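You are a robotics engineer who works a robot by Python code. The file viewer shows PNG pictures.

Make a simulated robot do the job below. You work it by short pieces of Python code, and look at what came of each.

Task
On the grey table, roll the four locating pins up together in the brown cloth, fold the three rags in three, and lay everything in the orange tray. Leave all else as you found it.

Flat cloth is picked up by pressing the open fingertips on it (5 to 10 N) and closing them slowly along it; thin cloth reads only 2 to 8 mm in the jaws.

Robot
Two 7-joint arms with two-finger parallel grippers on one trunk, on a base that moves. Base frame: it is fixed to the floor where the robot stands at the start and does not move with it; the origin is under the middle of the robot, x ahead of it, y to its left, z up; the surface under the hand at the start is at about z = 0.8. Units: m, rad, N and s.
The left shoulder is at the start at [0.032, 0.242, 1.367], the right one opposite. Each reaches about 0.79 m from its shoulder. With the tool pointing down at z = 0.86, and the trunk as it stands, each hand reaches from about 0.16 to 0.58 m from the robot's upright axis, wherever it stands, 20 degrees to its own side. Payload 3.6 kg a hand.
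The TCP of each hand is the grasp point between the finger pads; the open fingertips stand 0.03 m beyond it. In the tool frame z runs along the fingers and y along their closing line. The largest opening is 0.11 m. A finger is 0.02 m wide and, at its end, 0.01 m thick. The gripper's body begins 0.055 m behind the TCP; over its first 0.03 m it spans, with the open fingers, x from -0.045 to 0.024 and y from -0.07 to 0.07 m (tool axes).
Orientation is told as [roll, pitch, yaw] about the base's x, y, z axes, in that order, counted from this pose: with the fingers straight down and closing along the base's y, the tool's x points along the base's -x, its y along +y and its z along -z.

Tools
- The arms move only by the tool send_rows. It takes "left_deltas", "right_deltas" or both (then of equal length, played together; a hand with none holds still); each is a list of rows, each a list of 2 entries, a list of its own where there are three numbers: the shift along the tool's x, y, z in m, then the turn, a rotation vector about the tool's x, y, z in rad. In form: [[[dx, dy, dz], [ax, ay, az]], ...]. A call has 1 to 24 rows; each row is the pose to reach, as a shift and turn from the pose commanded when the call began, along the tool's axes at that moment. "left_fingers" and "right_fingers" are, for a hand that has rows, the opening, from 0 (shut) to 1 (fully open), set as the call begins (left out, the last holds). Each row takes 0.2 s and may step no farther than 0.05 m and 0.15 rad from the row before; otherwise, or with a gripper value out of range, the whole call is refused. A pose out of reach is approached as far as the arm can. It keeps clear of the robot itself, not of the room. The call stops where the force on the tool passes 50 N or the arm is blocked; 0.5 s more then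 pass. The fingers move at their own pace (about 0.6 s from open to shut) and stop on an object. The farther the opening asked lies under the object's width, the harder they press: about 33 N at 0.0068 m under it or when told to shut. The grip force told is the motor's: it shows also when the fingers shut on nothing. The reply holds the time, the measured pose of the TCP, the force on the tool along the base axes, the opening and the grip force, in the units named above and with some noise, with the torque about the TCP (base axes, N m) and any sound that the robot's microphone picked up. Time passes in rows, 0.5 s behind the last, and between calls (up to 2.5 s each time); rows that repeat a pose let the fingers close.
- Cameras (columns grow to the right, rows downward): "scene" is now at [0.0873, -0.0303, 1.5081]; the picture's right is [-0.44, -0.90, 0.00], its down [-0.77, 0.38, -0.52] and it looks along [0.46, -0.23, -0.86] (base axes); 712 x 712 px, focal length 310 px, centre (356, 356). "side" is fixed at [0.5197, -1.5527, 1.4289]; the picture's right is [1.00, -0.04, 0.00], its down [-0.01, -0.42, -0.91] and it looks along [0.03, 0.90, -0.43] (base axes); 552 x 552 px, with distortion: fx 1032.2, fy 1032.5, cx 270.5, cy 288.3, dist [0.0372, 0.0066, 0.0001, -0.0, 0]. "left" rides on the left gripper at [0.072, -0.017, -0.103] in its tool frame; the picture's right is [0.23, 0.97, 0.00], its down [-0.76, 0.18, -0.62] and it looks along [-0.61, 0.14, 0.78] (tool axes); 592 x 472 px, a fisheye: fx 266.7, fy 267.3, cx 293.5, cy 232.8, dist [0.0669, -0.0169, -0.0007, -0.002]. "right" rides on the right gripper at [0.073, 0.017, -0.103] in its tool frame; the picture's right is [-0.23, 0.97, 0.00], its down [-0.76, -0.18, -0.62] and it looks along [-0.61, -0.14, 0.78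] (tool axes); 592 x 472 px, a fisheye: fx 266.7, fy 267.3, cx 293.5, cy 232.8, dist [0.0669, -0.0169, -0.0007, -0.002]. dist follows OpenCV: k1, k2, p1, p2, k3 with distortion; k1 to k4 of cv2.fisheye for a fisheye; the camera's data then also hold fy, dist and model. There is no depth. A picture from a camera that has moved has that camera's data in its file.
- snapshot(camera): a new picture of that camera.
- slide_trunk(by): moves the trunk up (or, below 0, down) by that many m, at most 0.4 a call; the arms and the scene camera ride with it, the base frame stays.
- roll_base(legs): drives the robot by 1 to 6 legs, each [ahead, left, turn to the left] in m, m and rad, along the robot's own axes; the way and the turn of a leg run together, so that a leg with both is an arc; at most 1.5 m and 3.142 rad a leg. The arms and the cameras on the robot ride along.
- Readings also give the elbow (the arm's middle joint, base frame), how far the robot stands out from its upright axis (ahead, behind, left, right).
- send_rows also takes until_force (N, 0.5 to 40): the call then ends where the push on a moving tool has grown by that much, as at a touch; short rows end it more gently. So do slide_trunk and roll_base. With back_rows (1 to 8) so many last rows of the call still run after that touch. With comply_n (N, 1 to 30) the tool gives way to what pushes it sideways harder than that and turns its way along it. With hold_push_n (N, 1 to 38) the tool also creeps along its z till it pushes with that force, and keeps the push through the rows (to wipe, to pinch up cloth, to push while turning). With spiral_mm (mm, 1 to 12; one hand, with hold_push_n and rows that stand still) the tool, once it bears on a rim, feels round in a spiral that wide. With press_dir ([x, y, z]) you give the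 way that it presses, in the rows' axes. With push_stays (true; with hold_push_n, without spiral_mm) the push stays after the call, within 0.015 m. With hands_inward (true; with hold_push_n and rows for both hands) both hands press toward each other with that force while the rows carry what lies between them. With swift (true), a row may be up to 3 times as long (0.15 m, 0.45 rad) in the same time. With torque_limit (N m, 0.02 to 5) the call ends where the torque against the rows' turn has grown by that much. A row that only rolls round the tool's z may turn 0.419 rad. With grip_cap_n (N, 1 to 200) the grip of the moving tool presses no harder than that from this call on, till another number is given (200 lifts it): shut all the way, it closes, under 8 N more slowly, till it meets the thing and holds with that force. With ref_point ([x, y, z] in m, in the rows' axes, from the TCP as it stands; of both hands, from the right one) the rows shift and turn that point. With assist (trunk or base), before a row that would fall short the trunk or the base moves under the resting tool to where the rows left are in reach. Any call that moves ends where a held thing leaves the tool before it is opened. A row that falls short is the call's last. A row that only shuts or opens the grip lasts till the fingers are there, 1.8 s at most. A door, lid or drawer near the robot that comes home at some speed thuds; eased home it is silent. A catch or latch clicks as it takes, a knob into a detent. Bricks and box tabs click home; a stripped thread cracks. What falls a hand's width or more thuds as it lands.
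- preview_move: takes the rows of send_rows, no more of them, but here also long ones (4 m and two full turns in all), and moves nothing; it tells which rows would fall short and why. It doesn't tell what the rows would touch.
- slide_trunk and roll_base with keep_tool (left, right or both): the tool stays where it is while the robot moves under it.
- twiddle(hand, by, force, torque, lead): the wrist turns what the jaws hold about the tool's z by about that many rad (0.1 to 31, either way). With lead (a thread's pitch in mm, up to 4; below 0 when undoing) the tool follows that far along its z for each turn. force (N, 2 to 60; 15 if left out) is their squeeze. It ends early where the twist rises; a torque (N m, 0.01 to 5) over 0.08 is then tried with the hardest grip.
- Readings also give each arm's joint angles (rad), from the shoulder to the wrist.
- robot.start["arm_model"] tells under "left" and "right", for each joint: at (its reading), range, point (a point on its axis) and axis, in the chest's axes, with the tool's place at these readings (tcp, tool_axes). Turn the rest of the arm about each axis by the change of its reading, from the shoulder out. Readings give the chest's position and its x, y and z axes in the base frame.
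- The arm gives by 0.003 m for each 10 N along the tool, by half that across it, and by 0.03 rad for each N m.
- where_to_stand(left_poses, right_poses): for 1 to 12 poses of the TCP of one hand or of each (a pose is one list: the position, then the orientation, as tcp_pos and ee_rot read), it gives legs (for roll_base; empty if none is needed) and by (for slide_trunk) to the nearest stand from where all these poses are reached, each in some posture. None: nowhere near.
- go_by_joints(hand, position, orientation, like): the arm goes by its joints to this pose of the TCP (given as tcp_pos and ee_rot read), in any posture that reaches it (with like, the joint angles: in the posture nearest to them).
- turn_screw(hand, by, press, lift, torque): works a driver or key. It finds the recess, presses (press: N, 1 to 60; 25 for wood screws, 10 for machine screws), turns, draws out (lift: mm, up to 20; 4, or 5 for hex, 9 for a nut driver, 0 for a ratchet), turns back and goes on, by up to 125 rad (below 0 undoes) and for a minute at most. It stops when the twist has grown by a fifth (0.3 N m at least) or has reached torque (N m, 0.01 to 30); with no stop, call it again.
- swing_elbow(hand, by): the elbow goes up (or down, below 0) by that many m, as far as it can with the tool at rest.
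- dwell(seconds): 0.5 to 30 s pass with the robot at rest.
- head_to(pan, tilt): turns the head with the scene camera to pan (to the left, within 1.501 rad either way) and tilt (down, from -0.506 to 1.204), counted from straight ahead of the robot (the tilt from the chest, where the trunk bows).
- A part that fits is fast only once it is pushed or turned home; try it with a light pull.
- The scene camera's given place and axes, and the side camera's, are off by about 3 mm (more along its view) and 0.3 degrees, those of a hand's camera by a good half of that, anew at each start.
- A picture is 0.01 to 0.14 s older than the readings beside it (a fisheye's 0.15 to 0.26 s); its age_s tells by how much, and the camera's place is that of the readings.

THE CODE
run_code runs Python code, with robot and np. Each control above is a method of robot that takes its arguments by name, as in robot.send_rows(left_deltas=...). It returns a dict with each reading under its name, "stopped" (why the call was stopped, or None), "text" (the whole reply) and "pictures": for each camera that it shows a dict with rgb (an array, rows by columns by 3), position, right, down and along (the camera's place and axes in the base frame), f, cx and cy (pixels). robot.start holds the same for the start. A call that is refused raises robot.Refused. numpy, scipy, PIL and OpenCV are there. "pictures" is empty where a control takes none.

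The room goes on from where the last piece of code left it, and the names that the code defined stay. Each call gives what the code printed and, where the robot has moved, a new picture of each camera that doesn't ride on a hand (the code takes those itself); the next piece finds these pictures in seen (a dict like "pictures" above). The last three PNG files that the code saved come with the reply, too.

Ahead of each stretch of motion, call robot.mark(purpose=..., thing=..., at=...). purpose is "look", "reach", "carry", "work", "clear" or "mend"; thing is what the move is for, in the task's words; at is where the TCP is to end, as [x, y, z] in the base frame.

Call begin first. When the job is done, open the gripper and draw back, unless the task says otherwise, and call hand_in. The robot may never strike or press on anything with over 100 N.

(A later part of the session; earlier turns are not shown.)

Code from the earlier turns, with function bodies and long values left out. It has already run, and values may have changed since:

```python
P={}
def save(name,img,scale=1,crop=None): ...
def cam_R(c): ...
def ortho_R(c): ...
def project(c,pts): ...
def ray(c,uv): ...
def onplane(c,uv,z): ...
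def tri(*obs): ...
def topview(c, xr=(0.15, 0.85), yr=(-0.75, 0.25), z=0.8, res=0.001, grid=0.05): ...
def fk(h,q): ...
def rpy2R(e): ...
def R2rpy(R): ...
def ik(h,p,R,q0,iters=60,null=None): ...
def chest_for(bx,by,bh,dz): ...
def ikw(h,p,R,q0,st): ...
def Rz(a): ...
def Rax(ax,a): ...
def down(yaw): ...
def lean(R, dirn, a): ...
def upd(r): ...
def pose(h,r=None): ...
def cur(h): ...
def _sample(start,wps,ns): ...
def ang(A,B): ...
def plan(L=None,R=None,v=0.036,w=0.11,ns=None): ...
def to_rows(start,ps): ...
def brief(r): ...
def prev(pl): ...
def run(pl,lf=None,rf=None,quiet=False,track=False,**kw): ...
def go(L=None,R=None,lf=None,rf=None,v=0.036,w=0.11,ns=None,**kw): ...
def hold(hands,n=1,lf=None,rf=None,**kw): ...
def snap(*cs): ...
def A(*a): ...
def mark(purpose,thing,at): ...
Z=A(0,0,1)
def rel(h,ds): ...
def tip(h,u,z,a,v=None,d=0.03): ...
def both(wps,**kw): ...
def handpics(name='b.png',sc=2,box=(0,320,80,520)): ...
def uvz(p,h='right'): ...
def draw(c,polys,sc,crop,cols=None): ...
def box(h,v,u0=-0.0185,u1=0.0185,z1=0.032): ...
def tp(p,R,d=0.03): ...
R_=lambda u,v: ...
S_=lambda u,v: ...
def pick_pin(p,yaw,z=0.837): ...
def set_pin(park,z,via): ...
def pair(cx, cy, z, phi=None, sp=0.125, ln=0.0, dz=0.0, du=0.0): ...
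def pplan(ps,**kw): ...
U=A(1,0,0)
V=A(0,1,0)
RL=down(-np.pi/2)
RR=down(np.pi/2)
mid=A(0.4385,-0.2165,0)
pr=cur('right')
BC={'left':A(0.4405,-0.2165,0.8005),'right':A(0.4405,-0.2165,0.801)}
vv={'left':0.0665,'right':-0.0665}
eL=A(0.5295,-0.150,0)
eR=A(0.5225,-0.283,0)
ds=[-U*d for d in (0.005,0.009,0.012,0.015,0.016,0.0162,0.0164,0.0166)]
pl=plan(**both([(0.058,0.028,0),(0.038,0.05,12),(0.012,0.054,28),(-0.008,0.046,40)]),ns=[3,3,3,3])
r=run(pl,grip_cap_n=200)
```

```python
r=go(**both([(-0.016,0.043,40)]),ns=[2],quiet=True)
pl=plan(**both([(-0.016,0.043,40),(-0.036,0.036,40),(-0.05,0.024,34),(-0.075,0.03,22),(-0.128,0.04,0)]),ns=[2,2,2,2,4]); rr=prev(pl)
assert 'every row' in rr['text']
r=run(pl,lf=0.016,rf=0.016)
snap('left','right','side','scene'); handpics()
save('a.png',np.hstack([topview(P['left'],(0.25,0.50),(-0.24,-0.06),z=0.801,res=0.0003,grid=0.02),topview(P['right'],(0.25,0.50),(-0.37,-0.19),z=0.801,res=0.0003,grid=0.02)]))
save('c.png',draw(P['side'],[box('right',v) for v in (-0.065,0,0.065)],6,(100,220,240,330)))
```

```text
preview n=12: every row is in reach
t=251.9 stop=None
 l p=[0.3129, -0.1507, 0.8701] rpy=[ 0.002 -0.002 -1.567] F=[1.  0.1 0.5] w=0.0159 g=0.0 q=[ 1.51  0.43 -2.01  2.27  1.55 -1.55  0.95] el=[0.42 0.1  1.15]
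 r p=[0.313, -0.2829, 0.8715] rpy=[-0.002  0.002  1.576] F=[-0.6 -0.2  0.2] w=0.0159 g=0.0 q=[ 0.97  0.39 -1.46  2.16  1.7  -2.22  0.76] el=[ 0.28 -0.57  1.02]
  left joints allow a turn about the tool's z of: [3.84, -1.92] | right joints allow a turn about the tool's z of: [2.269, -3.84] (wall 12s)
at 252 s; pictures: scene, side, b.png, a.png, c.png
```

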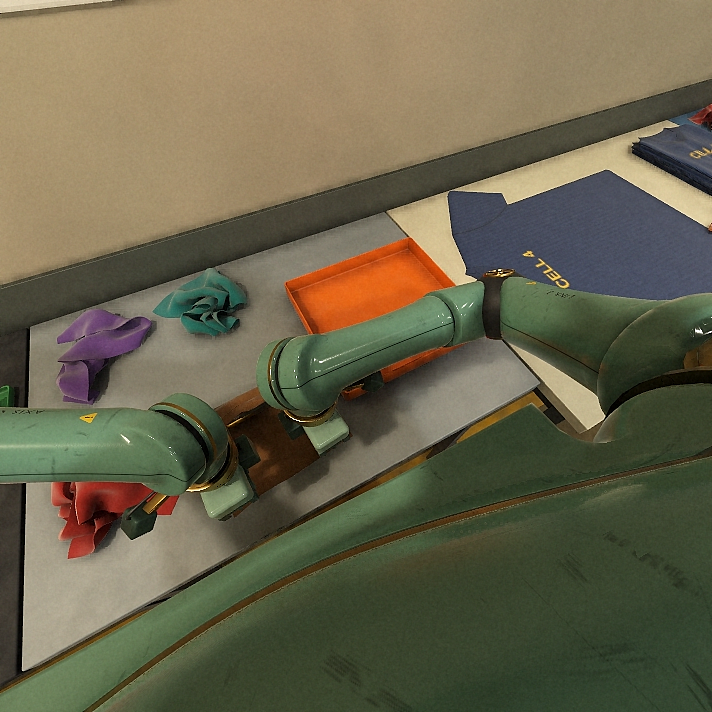

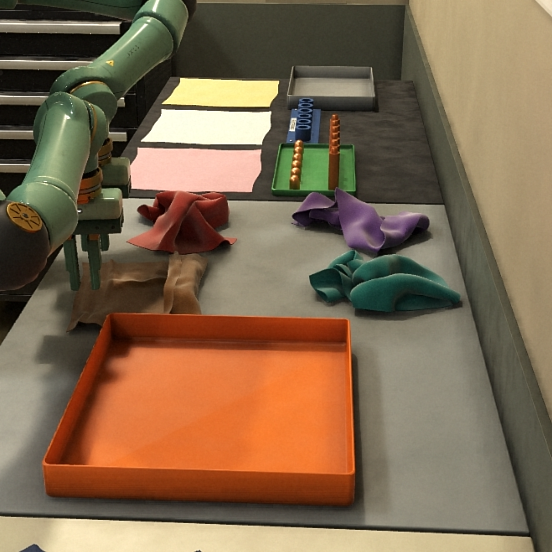

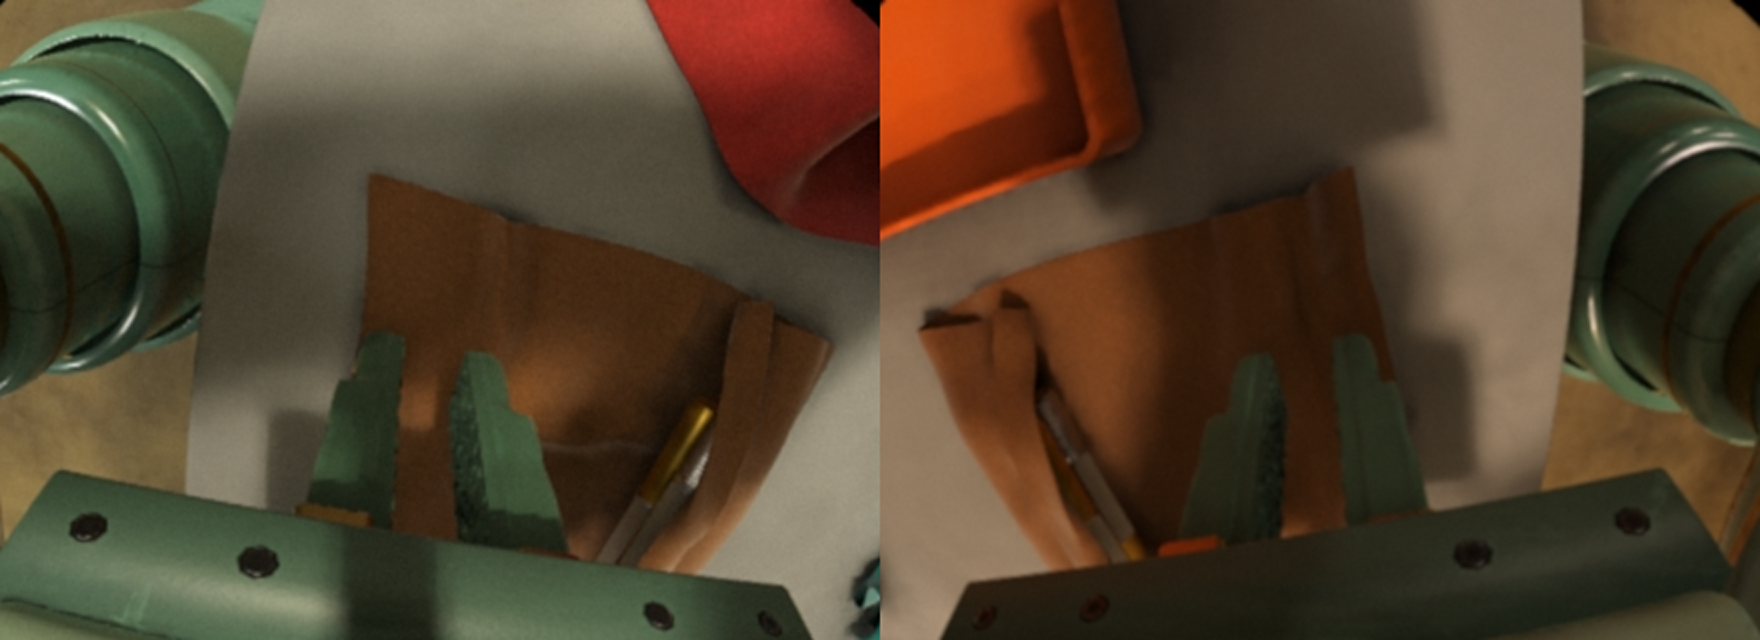

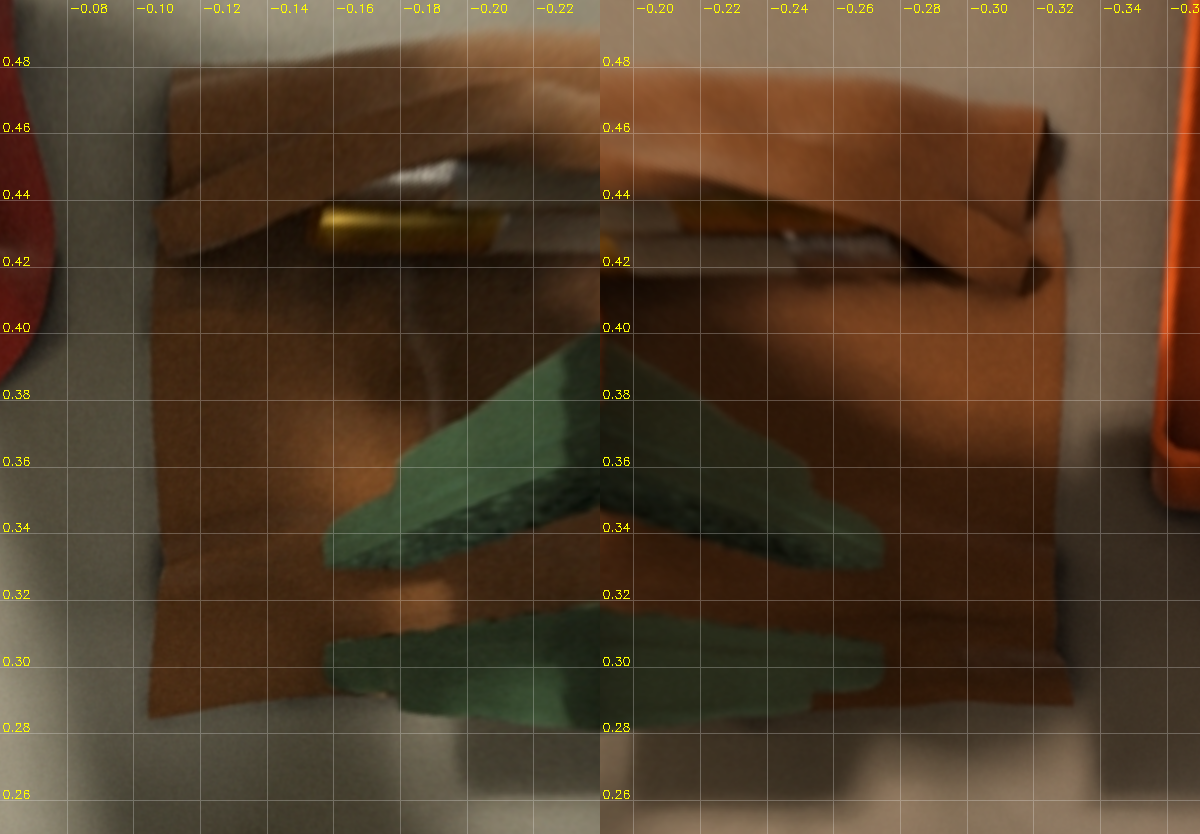

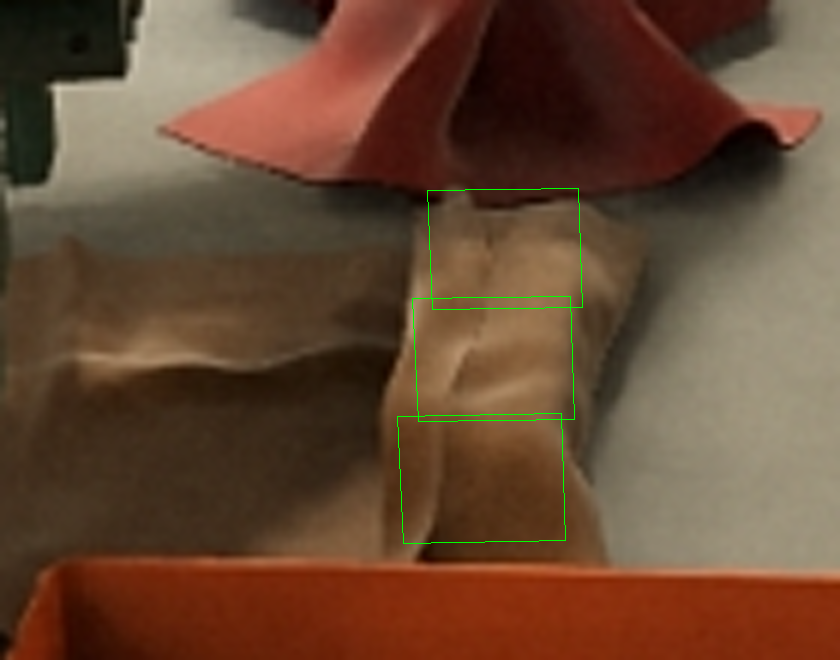

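```python
snap('scene','side','left','right')
import inspect
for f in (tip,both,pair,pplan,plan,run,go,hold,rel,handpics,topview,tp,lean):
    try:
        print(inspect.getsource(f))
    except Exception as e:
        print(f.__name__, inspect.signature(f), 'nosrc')
print(cur('left'),cur('right'))
save('a.png',topview('scene',(0.22,0.72),(-0.75,-0.05),0.80,0.0007,0.05),1)
handpics('b.png')
save('c.png',P['side']['rgb'],2)
```

```text
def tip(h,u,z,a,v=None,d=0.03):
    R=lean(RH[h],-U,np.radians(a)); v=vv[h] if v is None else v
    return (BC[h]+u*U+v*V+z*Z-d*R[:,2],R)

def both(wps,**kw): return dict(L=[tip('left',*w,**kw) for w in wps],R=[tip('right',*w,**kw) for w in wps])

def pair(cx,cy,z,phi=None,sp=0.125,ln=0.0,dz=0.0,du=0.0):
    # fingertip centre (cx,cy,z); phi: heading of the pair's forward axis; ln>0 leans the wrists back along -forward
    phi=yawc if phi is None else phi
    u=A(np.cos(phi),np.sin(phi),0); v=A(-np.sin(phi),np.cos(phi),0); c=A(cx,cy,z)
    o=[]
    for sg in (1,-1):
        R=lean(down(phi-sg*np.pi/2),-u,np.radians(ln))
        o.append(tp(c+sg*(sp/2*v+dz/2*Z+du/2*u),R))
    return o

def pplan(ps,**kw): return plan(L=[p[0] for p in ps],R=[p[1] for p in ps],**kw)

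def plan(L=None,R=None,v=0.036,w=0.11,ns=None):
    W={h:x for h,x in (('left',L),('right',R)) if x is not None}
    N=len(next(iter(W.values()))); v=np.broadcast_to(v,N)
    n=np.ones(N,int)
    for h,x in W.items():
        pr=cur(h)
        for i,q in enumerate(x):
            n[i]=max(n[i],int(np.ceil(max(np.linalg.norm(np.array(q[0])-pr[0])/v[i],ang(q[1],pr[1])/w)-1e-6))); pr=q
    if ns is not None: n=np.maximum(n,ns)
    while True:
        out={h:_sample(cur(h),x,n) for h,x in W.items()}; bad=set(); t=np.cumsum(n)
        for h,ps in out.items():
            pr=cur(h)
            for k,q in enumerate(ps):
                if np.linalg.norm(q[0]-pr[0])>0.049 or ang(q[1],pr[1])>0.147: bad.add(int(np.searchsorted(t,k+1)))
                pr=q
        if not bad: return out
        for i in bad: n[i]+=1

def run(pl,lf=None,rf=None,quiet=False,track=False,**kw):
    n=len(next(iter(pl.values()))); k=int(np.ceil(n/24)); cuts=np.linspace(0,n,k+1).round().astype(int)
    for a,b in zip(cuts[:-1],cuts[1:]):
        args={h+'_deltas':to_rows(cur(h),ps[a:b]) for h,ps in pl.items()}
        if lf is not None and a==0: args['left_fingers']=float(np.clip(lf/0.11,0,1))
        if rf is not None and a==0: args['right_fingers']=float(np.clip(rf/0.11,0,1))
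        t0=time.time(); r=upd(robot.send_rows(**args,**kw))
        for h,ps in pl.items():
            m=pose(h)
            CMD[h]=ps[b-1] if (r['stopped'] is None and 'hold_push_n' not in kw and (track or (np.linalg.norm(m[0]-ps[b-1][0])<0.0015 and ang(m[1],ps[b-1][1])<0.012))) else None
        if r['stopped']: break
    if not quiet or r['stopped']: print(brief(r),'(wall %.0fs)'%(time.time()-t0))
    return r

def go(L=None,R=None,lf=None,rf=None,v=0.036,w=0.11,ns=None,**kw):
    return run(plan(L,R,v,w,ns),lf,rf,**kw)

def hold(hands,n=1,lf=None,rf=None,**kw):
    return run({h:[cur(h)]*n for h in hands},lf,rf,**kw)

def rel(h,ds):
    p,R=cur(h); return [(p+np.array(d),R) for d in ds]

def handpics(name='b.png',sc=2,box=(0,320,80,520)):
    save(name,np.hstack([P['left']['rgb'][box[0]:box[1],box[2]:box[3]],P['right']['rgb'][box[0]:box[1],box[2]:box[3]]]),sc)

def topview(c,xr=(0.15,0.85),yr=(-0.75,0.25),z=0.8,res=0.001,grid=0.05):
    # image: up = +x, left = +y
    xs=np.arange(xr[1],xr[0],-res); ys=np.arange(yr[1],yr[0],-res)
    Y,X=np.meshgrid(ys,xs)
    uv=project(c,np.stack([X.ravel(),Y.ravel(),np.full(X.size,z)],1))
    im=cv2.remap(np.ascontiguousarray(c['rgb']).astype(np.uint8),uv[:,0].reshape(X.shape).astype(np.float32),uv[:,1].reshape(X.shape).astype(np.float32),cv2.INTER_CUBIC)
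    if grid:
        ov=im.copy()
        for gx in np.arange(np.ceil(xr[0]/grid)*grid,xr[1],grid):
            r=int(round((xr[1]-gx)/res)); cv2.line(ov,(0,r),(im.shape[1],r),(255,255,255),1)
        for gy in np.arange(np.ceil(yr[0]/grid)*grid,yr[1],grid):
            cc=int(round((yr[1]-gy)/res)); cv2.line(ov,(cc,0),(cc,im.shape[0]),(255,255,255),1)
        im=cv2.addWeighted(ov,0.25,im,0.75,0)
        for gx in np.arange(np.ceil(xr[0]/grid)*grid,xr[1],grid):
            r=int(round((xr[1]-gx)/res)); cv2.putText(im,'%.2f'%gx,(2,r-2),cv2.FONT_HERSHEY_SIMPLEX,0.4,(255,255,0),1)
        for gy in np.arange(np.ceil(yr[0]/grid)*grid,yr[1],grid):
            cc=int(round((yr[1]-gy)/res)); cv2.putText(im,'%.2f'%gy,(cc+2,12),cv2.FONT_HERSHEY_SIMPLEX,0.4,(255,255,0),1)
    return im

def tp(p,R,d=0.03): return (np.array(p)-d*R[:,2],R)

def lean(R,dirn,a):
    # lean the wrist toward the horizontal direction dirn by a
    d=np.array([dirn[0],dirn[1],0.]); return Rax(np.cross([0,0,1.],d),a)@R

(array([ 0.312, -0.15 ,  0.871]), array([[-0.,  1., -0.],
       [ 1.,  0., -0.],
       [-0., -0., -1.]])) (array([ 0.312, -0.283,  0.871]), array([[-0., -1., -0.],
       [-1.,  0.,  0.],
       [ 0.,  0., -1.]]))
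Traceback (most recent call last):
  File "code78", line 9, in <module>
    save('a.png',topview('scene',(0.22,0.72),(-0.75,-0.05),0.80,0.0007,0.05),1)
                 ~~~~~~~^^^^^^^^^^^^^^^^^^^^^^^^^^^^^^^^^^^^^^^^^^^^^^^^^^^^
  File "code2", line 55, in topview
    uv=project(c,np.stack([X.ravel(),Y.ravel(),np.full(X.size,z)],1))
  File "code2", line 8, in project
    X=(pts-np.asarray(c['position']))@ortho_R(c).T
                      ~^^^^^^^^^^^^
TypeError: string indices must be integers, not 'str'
at 252 s; pictures: none, as the robot has not moved
```

```python
save('a.png',topview(P['scene'],(0.22,0.72),(-0.75,-0.05),0.80,0.0007,0.05),1)
handpics('b.png',sc=1.6,box=(0,472,0,592))
save('c.png',P['side']['rgb'],2)
print(BC,vv,U,V)
```

```text
{'left': array([ 0.441, -0.216,  0.8  ]), 'right': array([ 0.441, -0.216,  0.801])} {'left': 0.0665, 'right': -0.0665} [1. 0. 0.] [0. 1. 0.]
at 252 s; pictures: a.png, b.png, c.png
```

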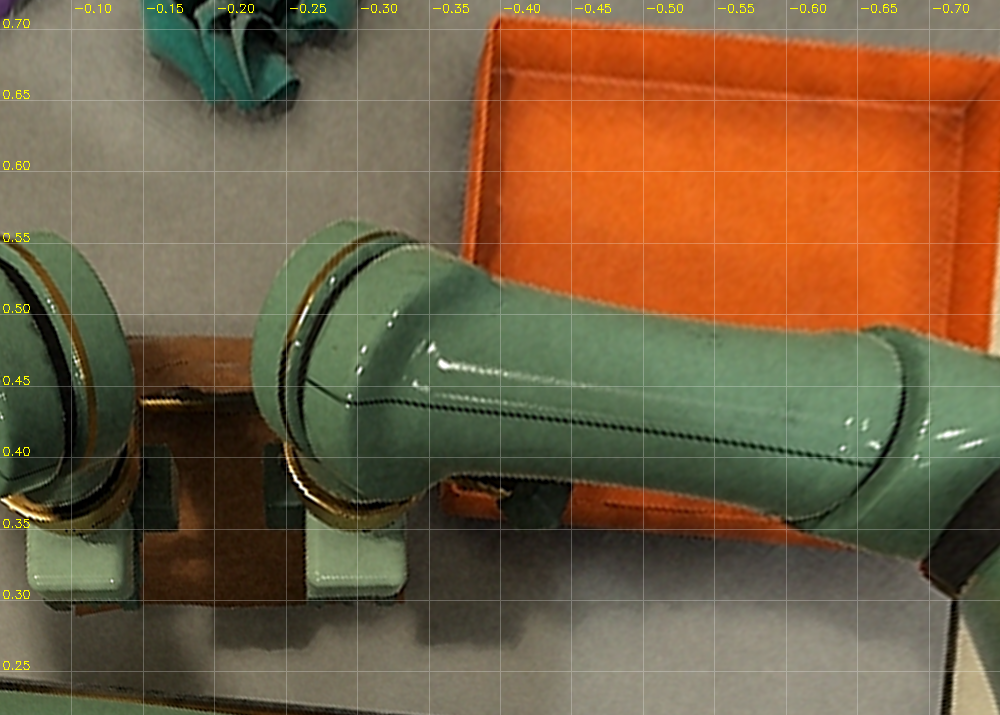

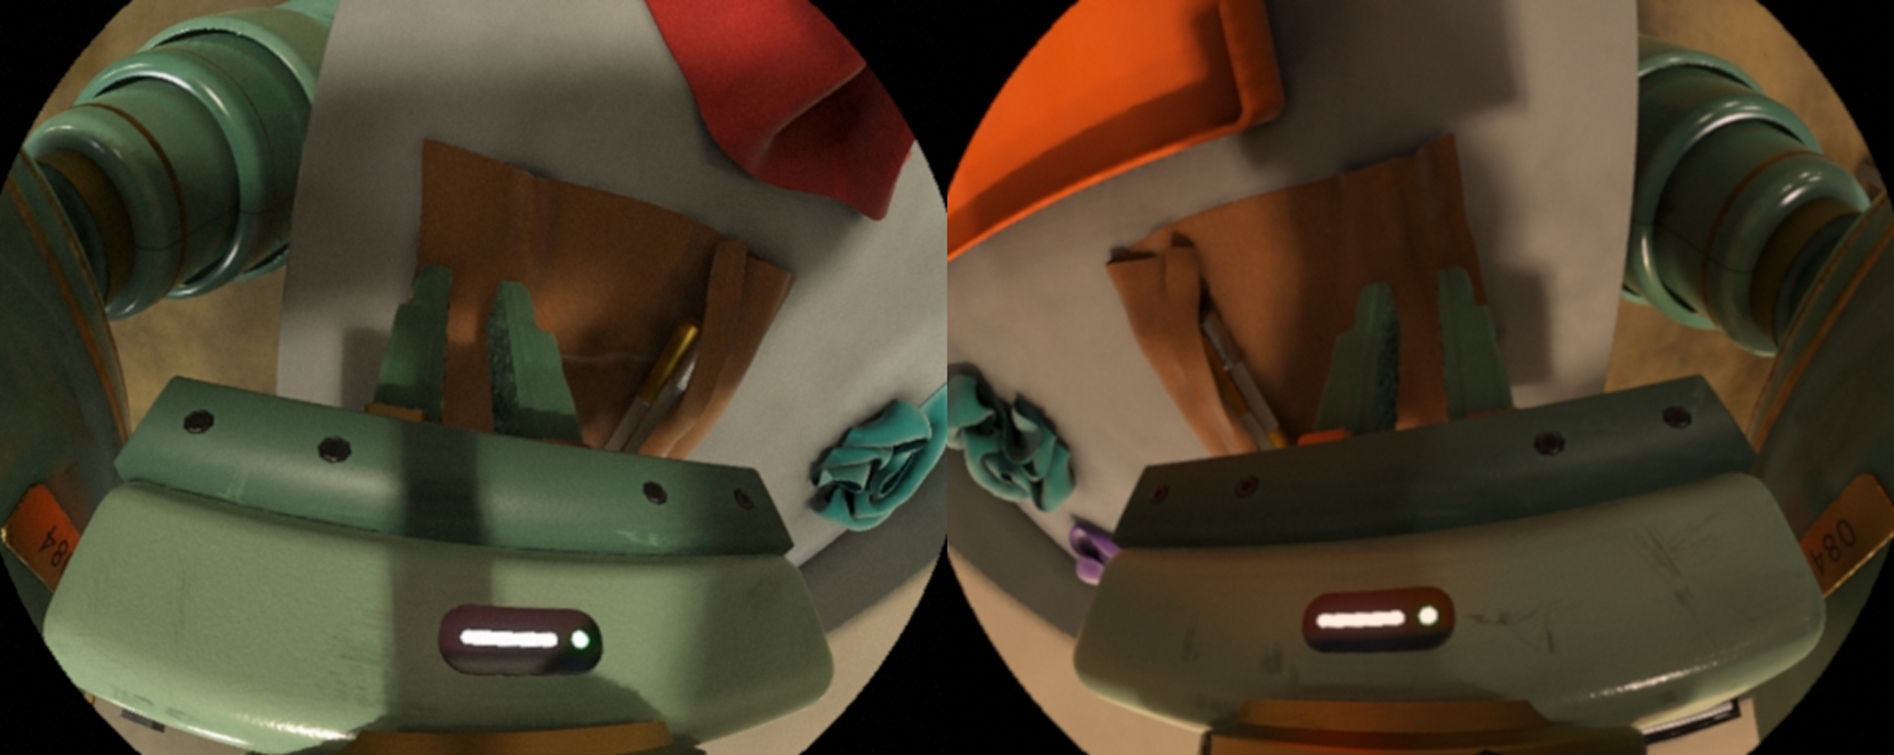

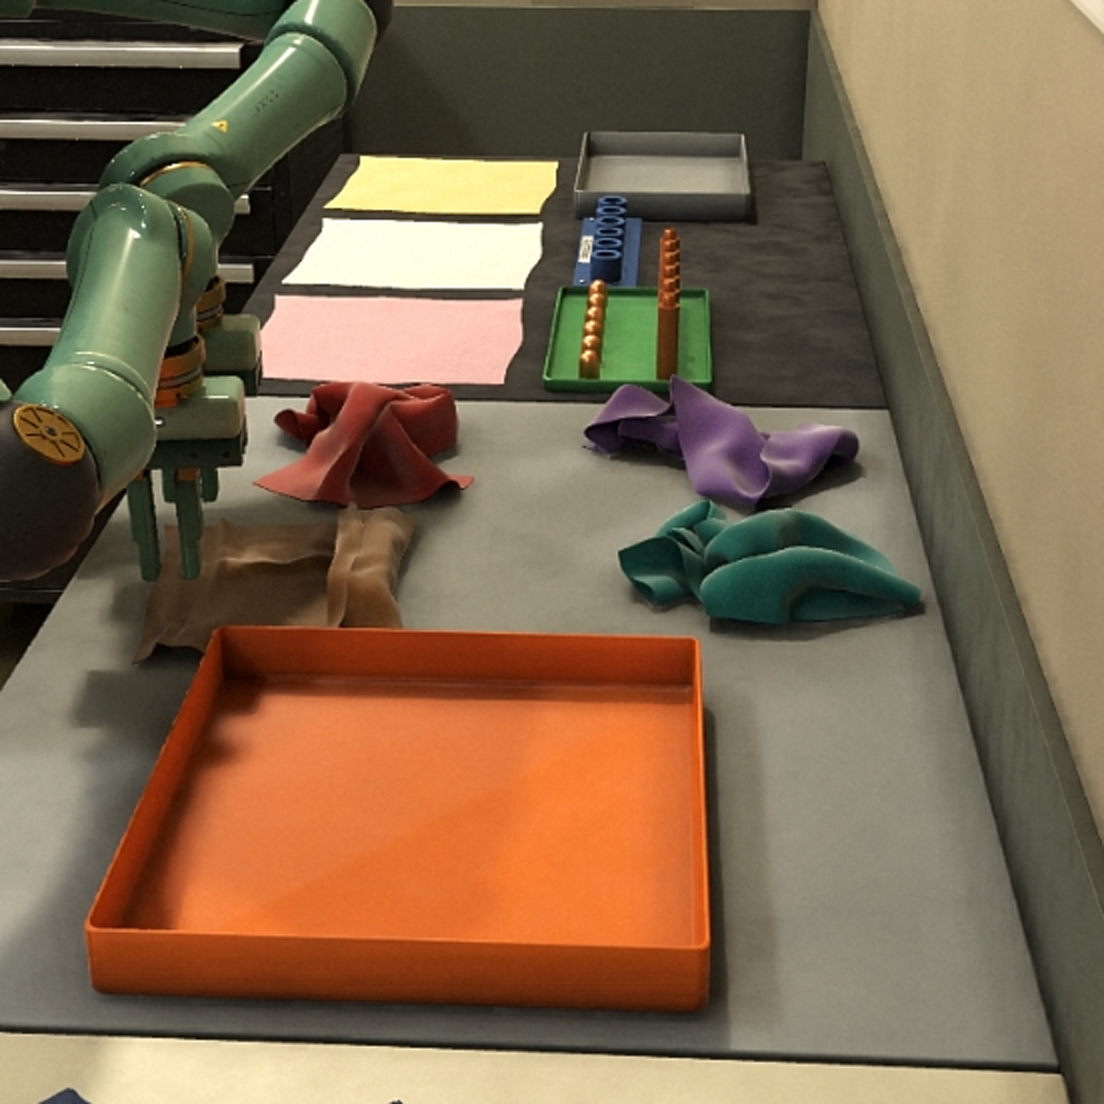

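```python
save('a.png',P['left']['rgb'],6,crop=(370,125,520,295))
save('b.png',P['right']['rgb'],6,crop=(85,125,235,295))
save('c.png',P['side']['rgb'],8,crop=(130,240,230,325))
```

```text
at 252 s; pictures: a.png, b.png, c.png
```

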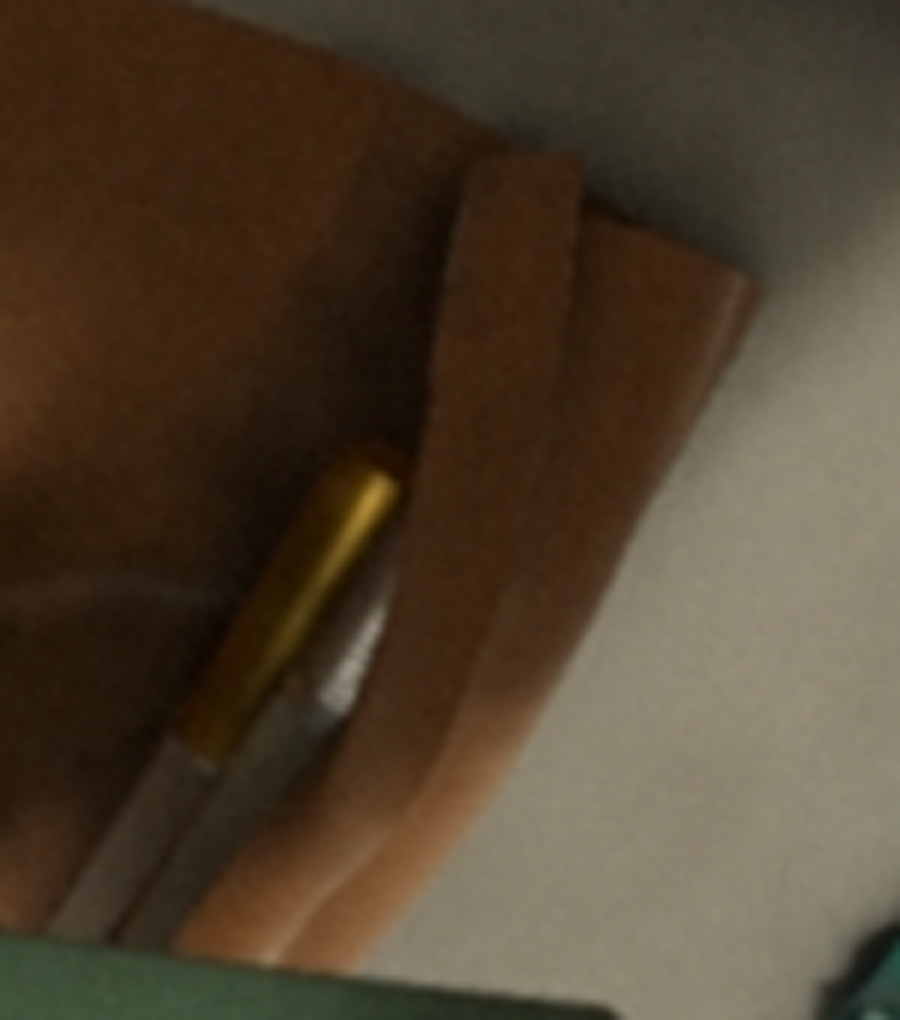

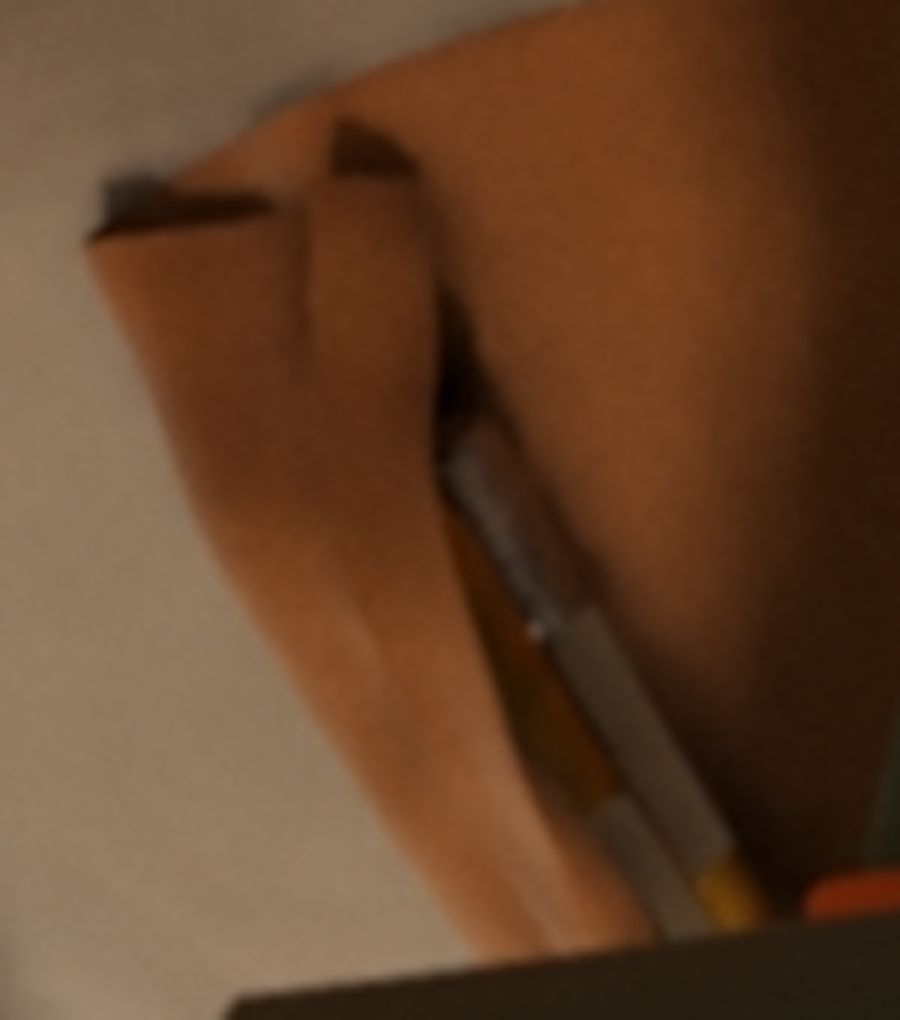

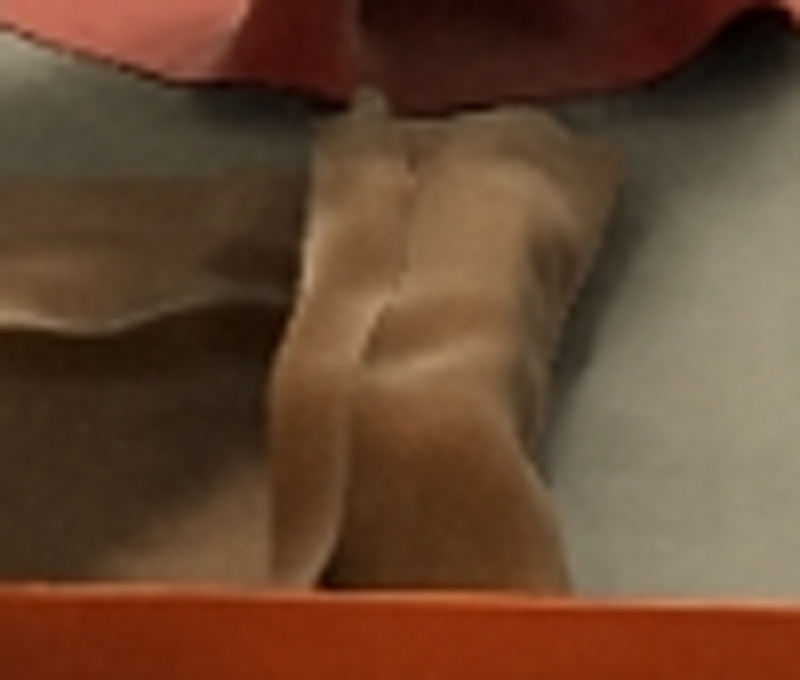

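```python
s0=robot.start['pictures']
print(s0.keys())
save('a.png',topview(s0['scene'],(0.2,0.9),(-0.75,0.2),0.80,0.0007,0.05),1)
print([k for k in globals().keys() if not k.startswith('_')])
```

```text
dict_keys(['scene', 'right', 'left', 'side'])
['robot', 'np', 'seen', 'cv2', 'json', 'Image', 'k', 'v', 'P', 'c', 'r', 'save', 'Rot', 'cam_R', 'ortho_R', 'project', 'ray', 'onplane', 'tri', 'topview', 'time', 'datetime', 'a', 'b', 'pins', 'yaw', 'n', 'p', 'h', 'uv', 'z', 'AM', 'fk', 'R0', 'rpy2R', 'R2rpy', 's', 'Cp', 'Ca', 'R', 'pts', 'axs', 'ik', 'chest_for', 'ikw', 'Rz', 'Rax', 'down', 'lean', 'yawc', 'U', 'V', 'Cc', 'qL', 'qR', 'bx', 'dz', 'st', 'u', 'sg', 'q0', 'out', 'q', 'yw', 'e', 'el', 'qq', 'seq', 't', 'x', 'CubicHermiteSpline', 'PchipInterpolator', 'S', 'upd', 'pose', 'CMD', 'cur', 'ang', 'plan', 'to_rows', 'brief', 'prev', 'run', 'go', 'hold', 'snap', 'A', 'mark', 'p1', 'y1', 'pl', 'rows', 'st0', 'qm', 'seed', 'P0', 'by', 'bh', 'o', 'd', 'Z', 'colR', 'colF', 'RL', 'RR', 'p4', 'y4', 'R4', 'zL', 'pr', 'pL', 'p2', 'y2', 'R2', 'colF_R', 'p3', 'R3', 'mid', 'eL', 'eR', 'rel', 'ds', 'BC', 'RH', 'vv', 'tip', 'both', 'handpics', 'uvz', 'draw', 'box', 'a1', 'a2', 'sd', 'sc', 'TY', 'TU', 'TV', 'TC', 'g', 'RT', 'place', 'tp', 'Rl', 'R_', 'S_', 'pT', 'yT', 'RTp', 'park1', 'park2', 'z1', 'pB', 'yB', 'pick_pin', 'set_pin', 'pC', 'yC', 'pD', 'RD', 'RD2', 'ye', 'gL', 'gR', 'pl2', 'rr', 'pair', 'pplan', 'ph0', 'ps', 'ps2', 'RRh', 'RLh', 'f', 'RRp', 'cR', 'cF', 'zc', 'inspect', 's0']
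at 252 s; pictures: a.png
```

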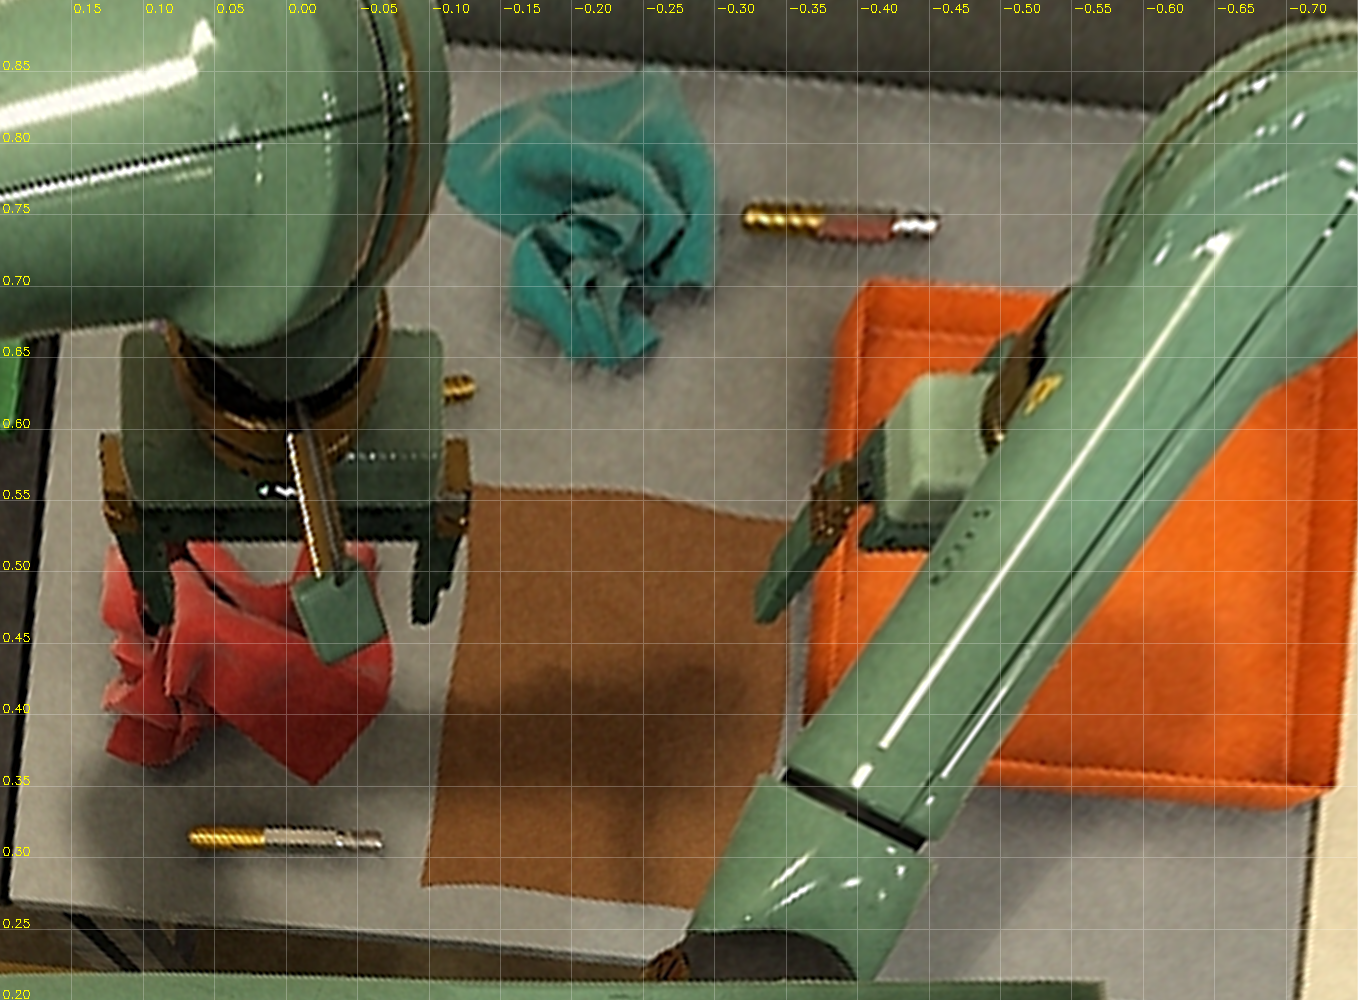

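```python
ims=[topview(P[c],(0.39,0.50),(-0.34,-0.09),0.837,0.00025,0.01) for c in ('left','right','scene','side')]
def gam(im,g=0.6): return (255*(im/255.)**g).astype(np.uint8)
save('a.png',np.vstack([gam(i) for i in ims[:2]]),1.2)
save('b.png',np.vstack([gam(i) for i in ims[2:]]),1.2)
print(P['left']['position'],P['right']['position'],P['scene']['position'])
```

```text
[ 0.296 -0.078  0.974] [ 0.297 -0.355  0.975] [ 0.154 -0.247  1.357]
at 252 s; pictures: a.png, b.png
```

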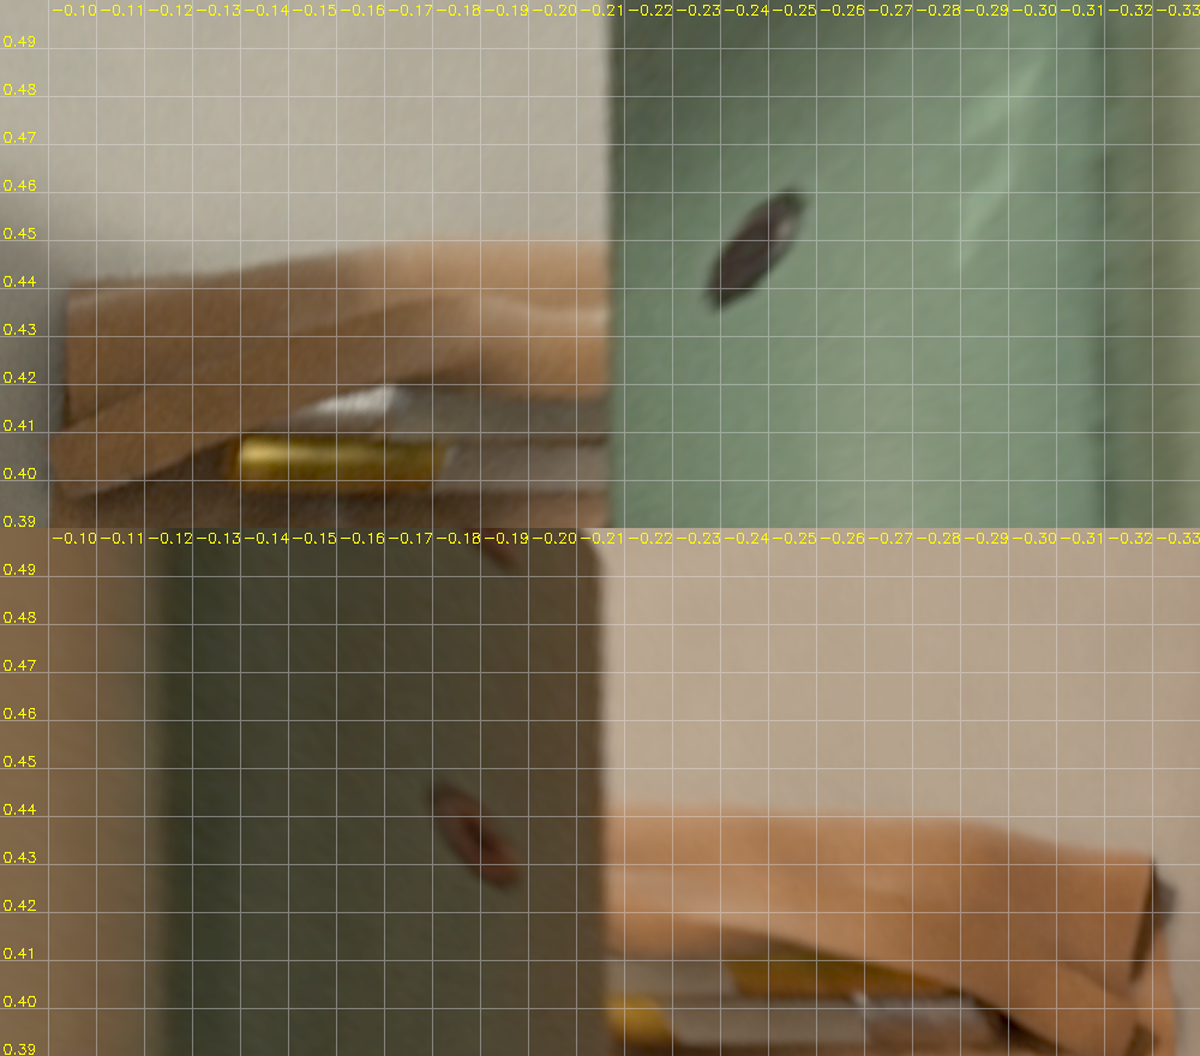

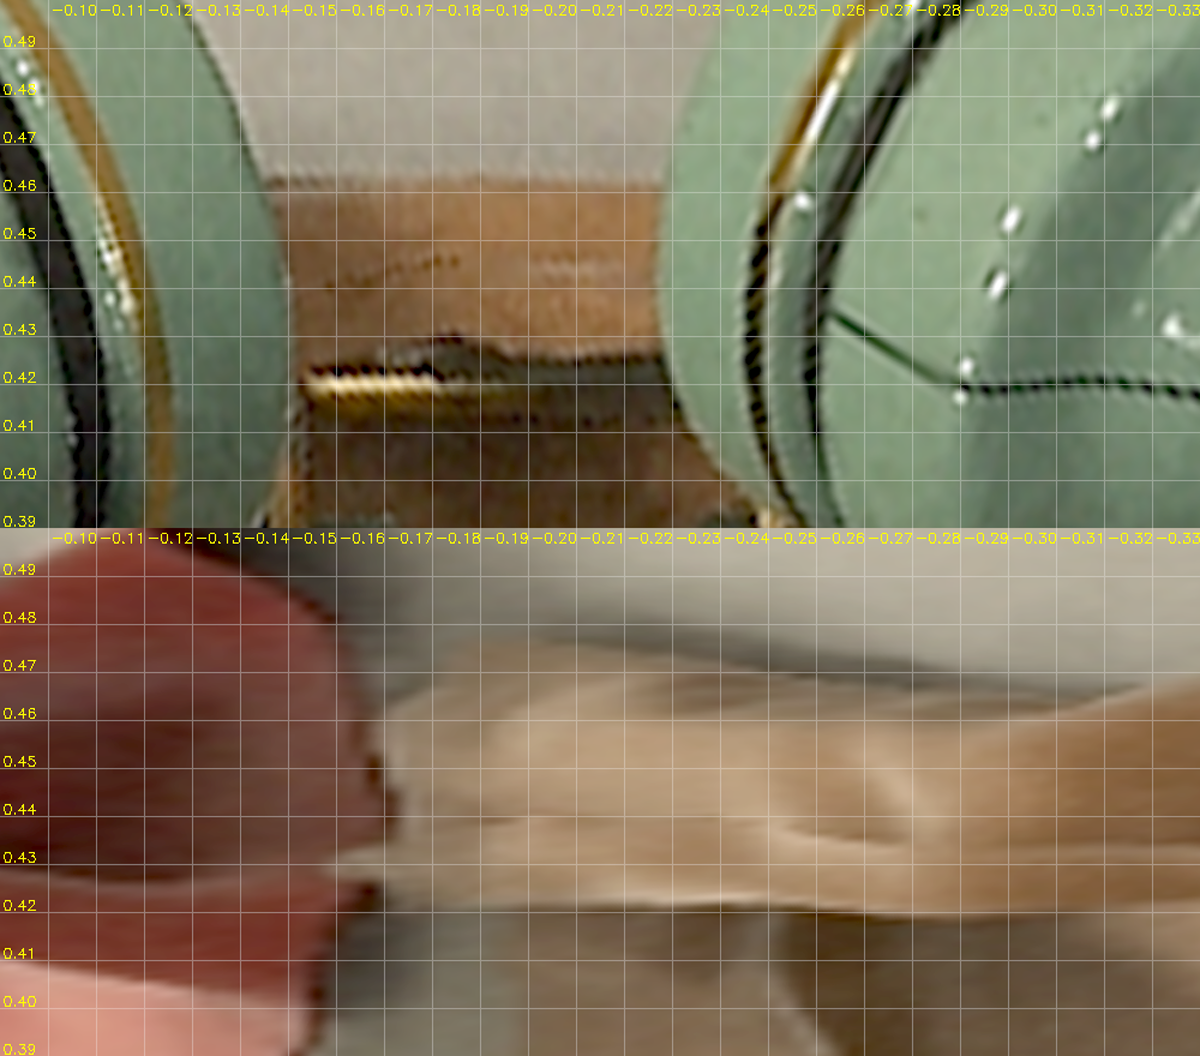

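```python
vv={'left':0.060,'right':-0.060}
pl=plan(**both([(-0.06,0.062,0),(0.004,0.054,0)]))
rr=prev(pl); print(rr['text'][:300])
mark('reach','brown cloth (first flap)',tip('right',0.004,0.054,0)[0])
r=run(pl)
snap('left','right','side')
handpics('b.png',sc=3,box=(100,330,150,440))
save('c.png',P['side']['rgb'],6,crop=(120,210,250,325))
```

```text
preview n=4: every row is in reach
every row is in reach
t=253.6 stop=None
 l p=[0.4449, -0.1564, 0.8839] rpy=[ 0.002  0.004 -1.566] F=[ 0.5  0.7 -0.1] w=0.0159 g=0.2 q=[ 1.57  0.47 -1.89  1.89  1.77 -1.49  0.45] el=[0.42 0.11 1.17]
 r p=[0.4446, -0.2768, 0.8854] rpy=[-0.002  0.002  1.576] F=[-0.4 -0.1  0.5] w=0.0159 g=0.1 q=[ 1.06  0.26 -1.26  1.71  1.74 -2.18  0.37] el=[ 0.31 -0.53  1.04]
  left joints allow a turn about the tool's z of: [3.491, -2.618] | right joints allow a turn about the tool's z of: [2.618, -3.491] (wall 2s)
at 254 s; pictures: scene, side, b.png, c.png
```

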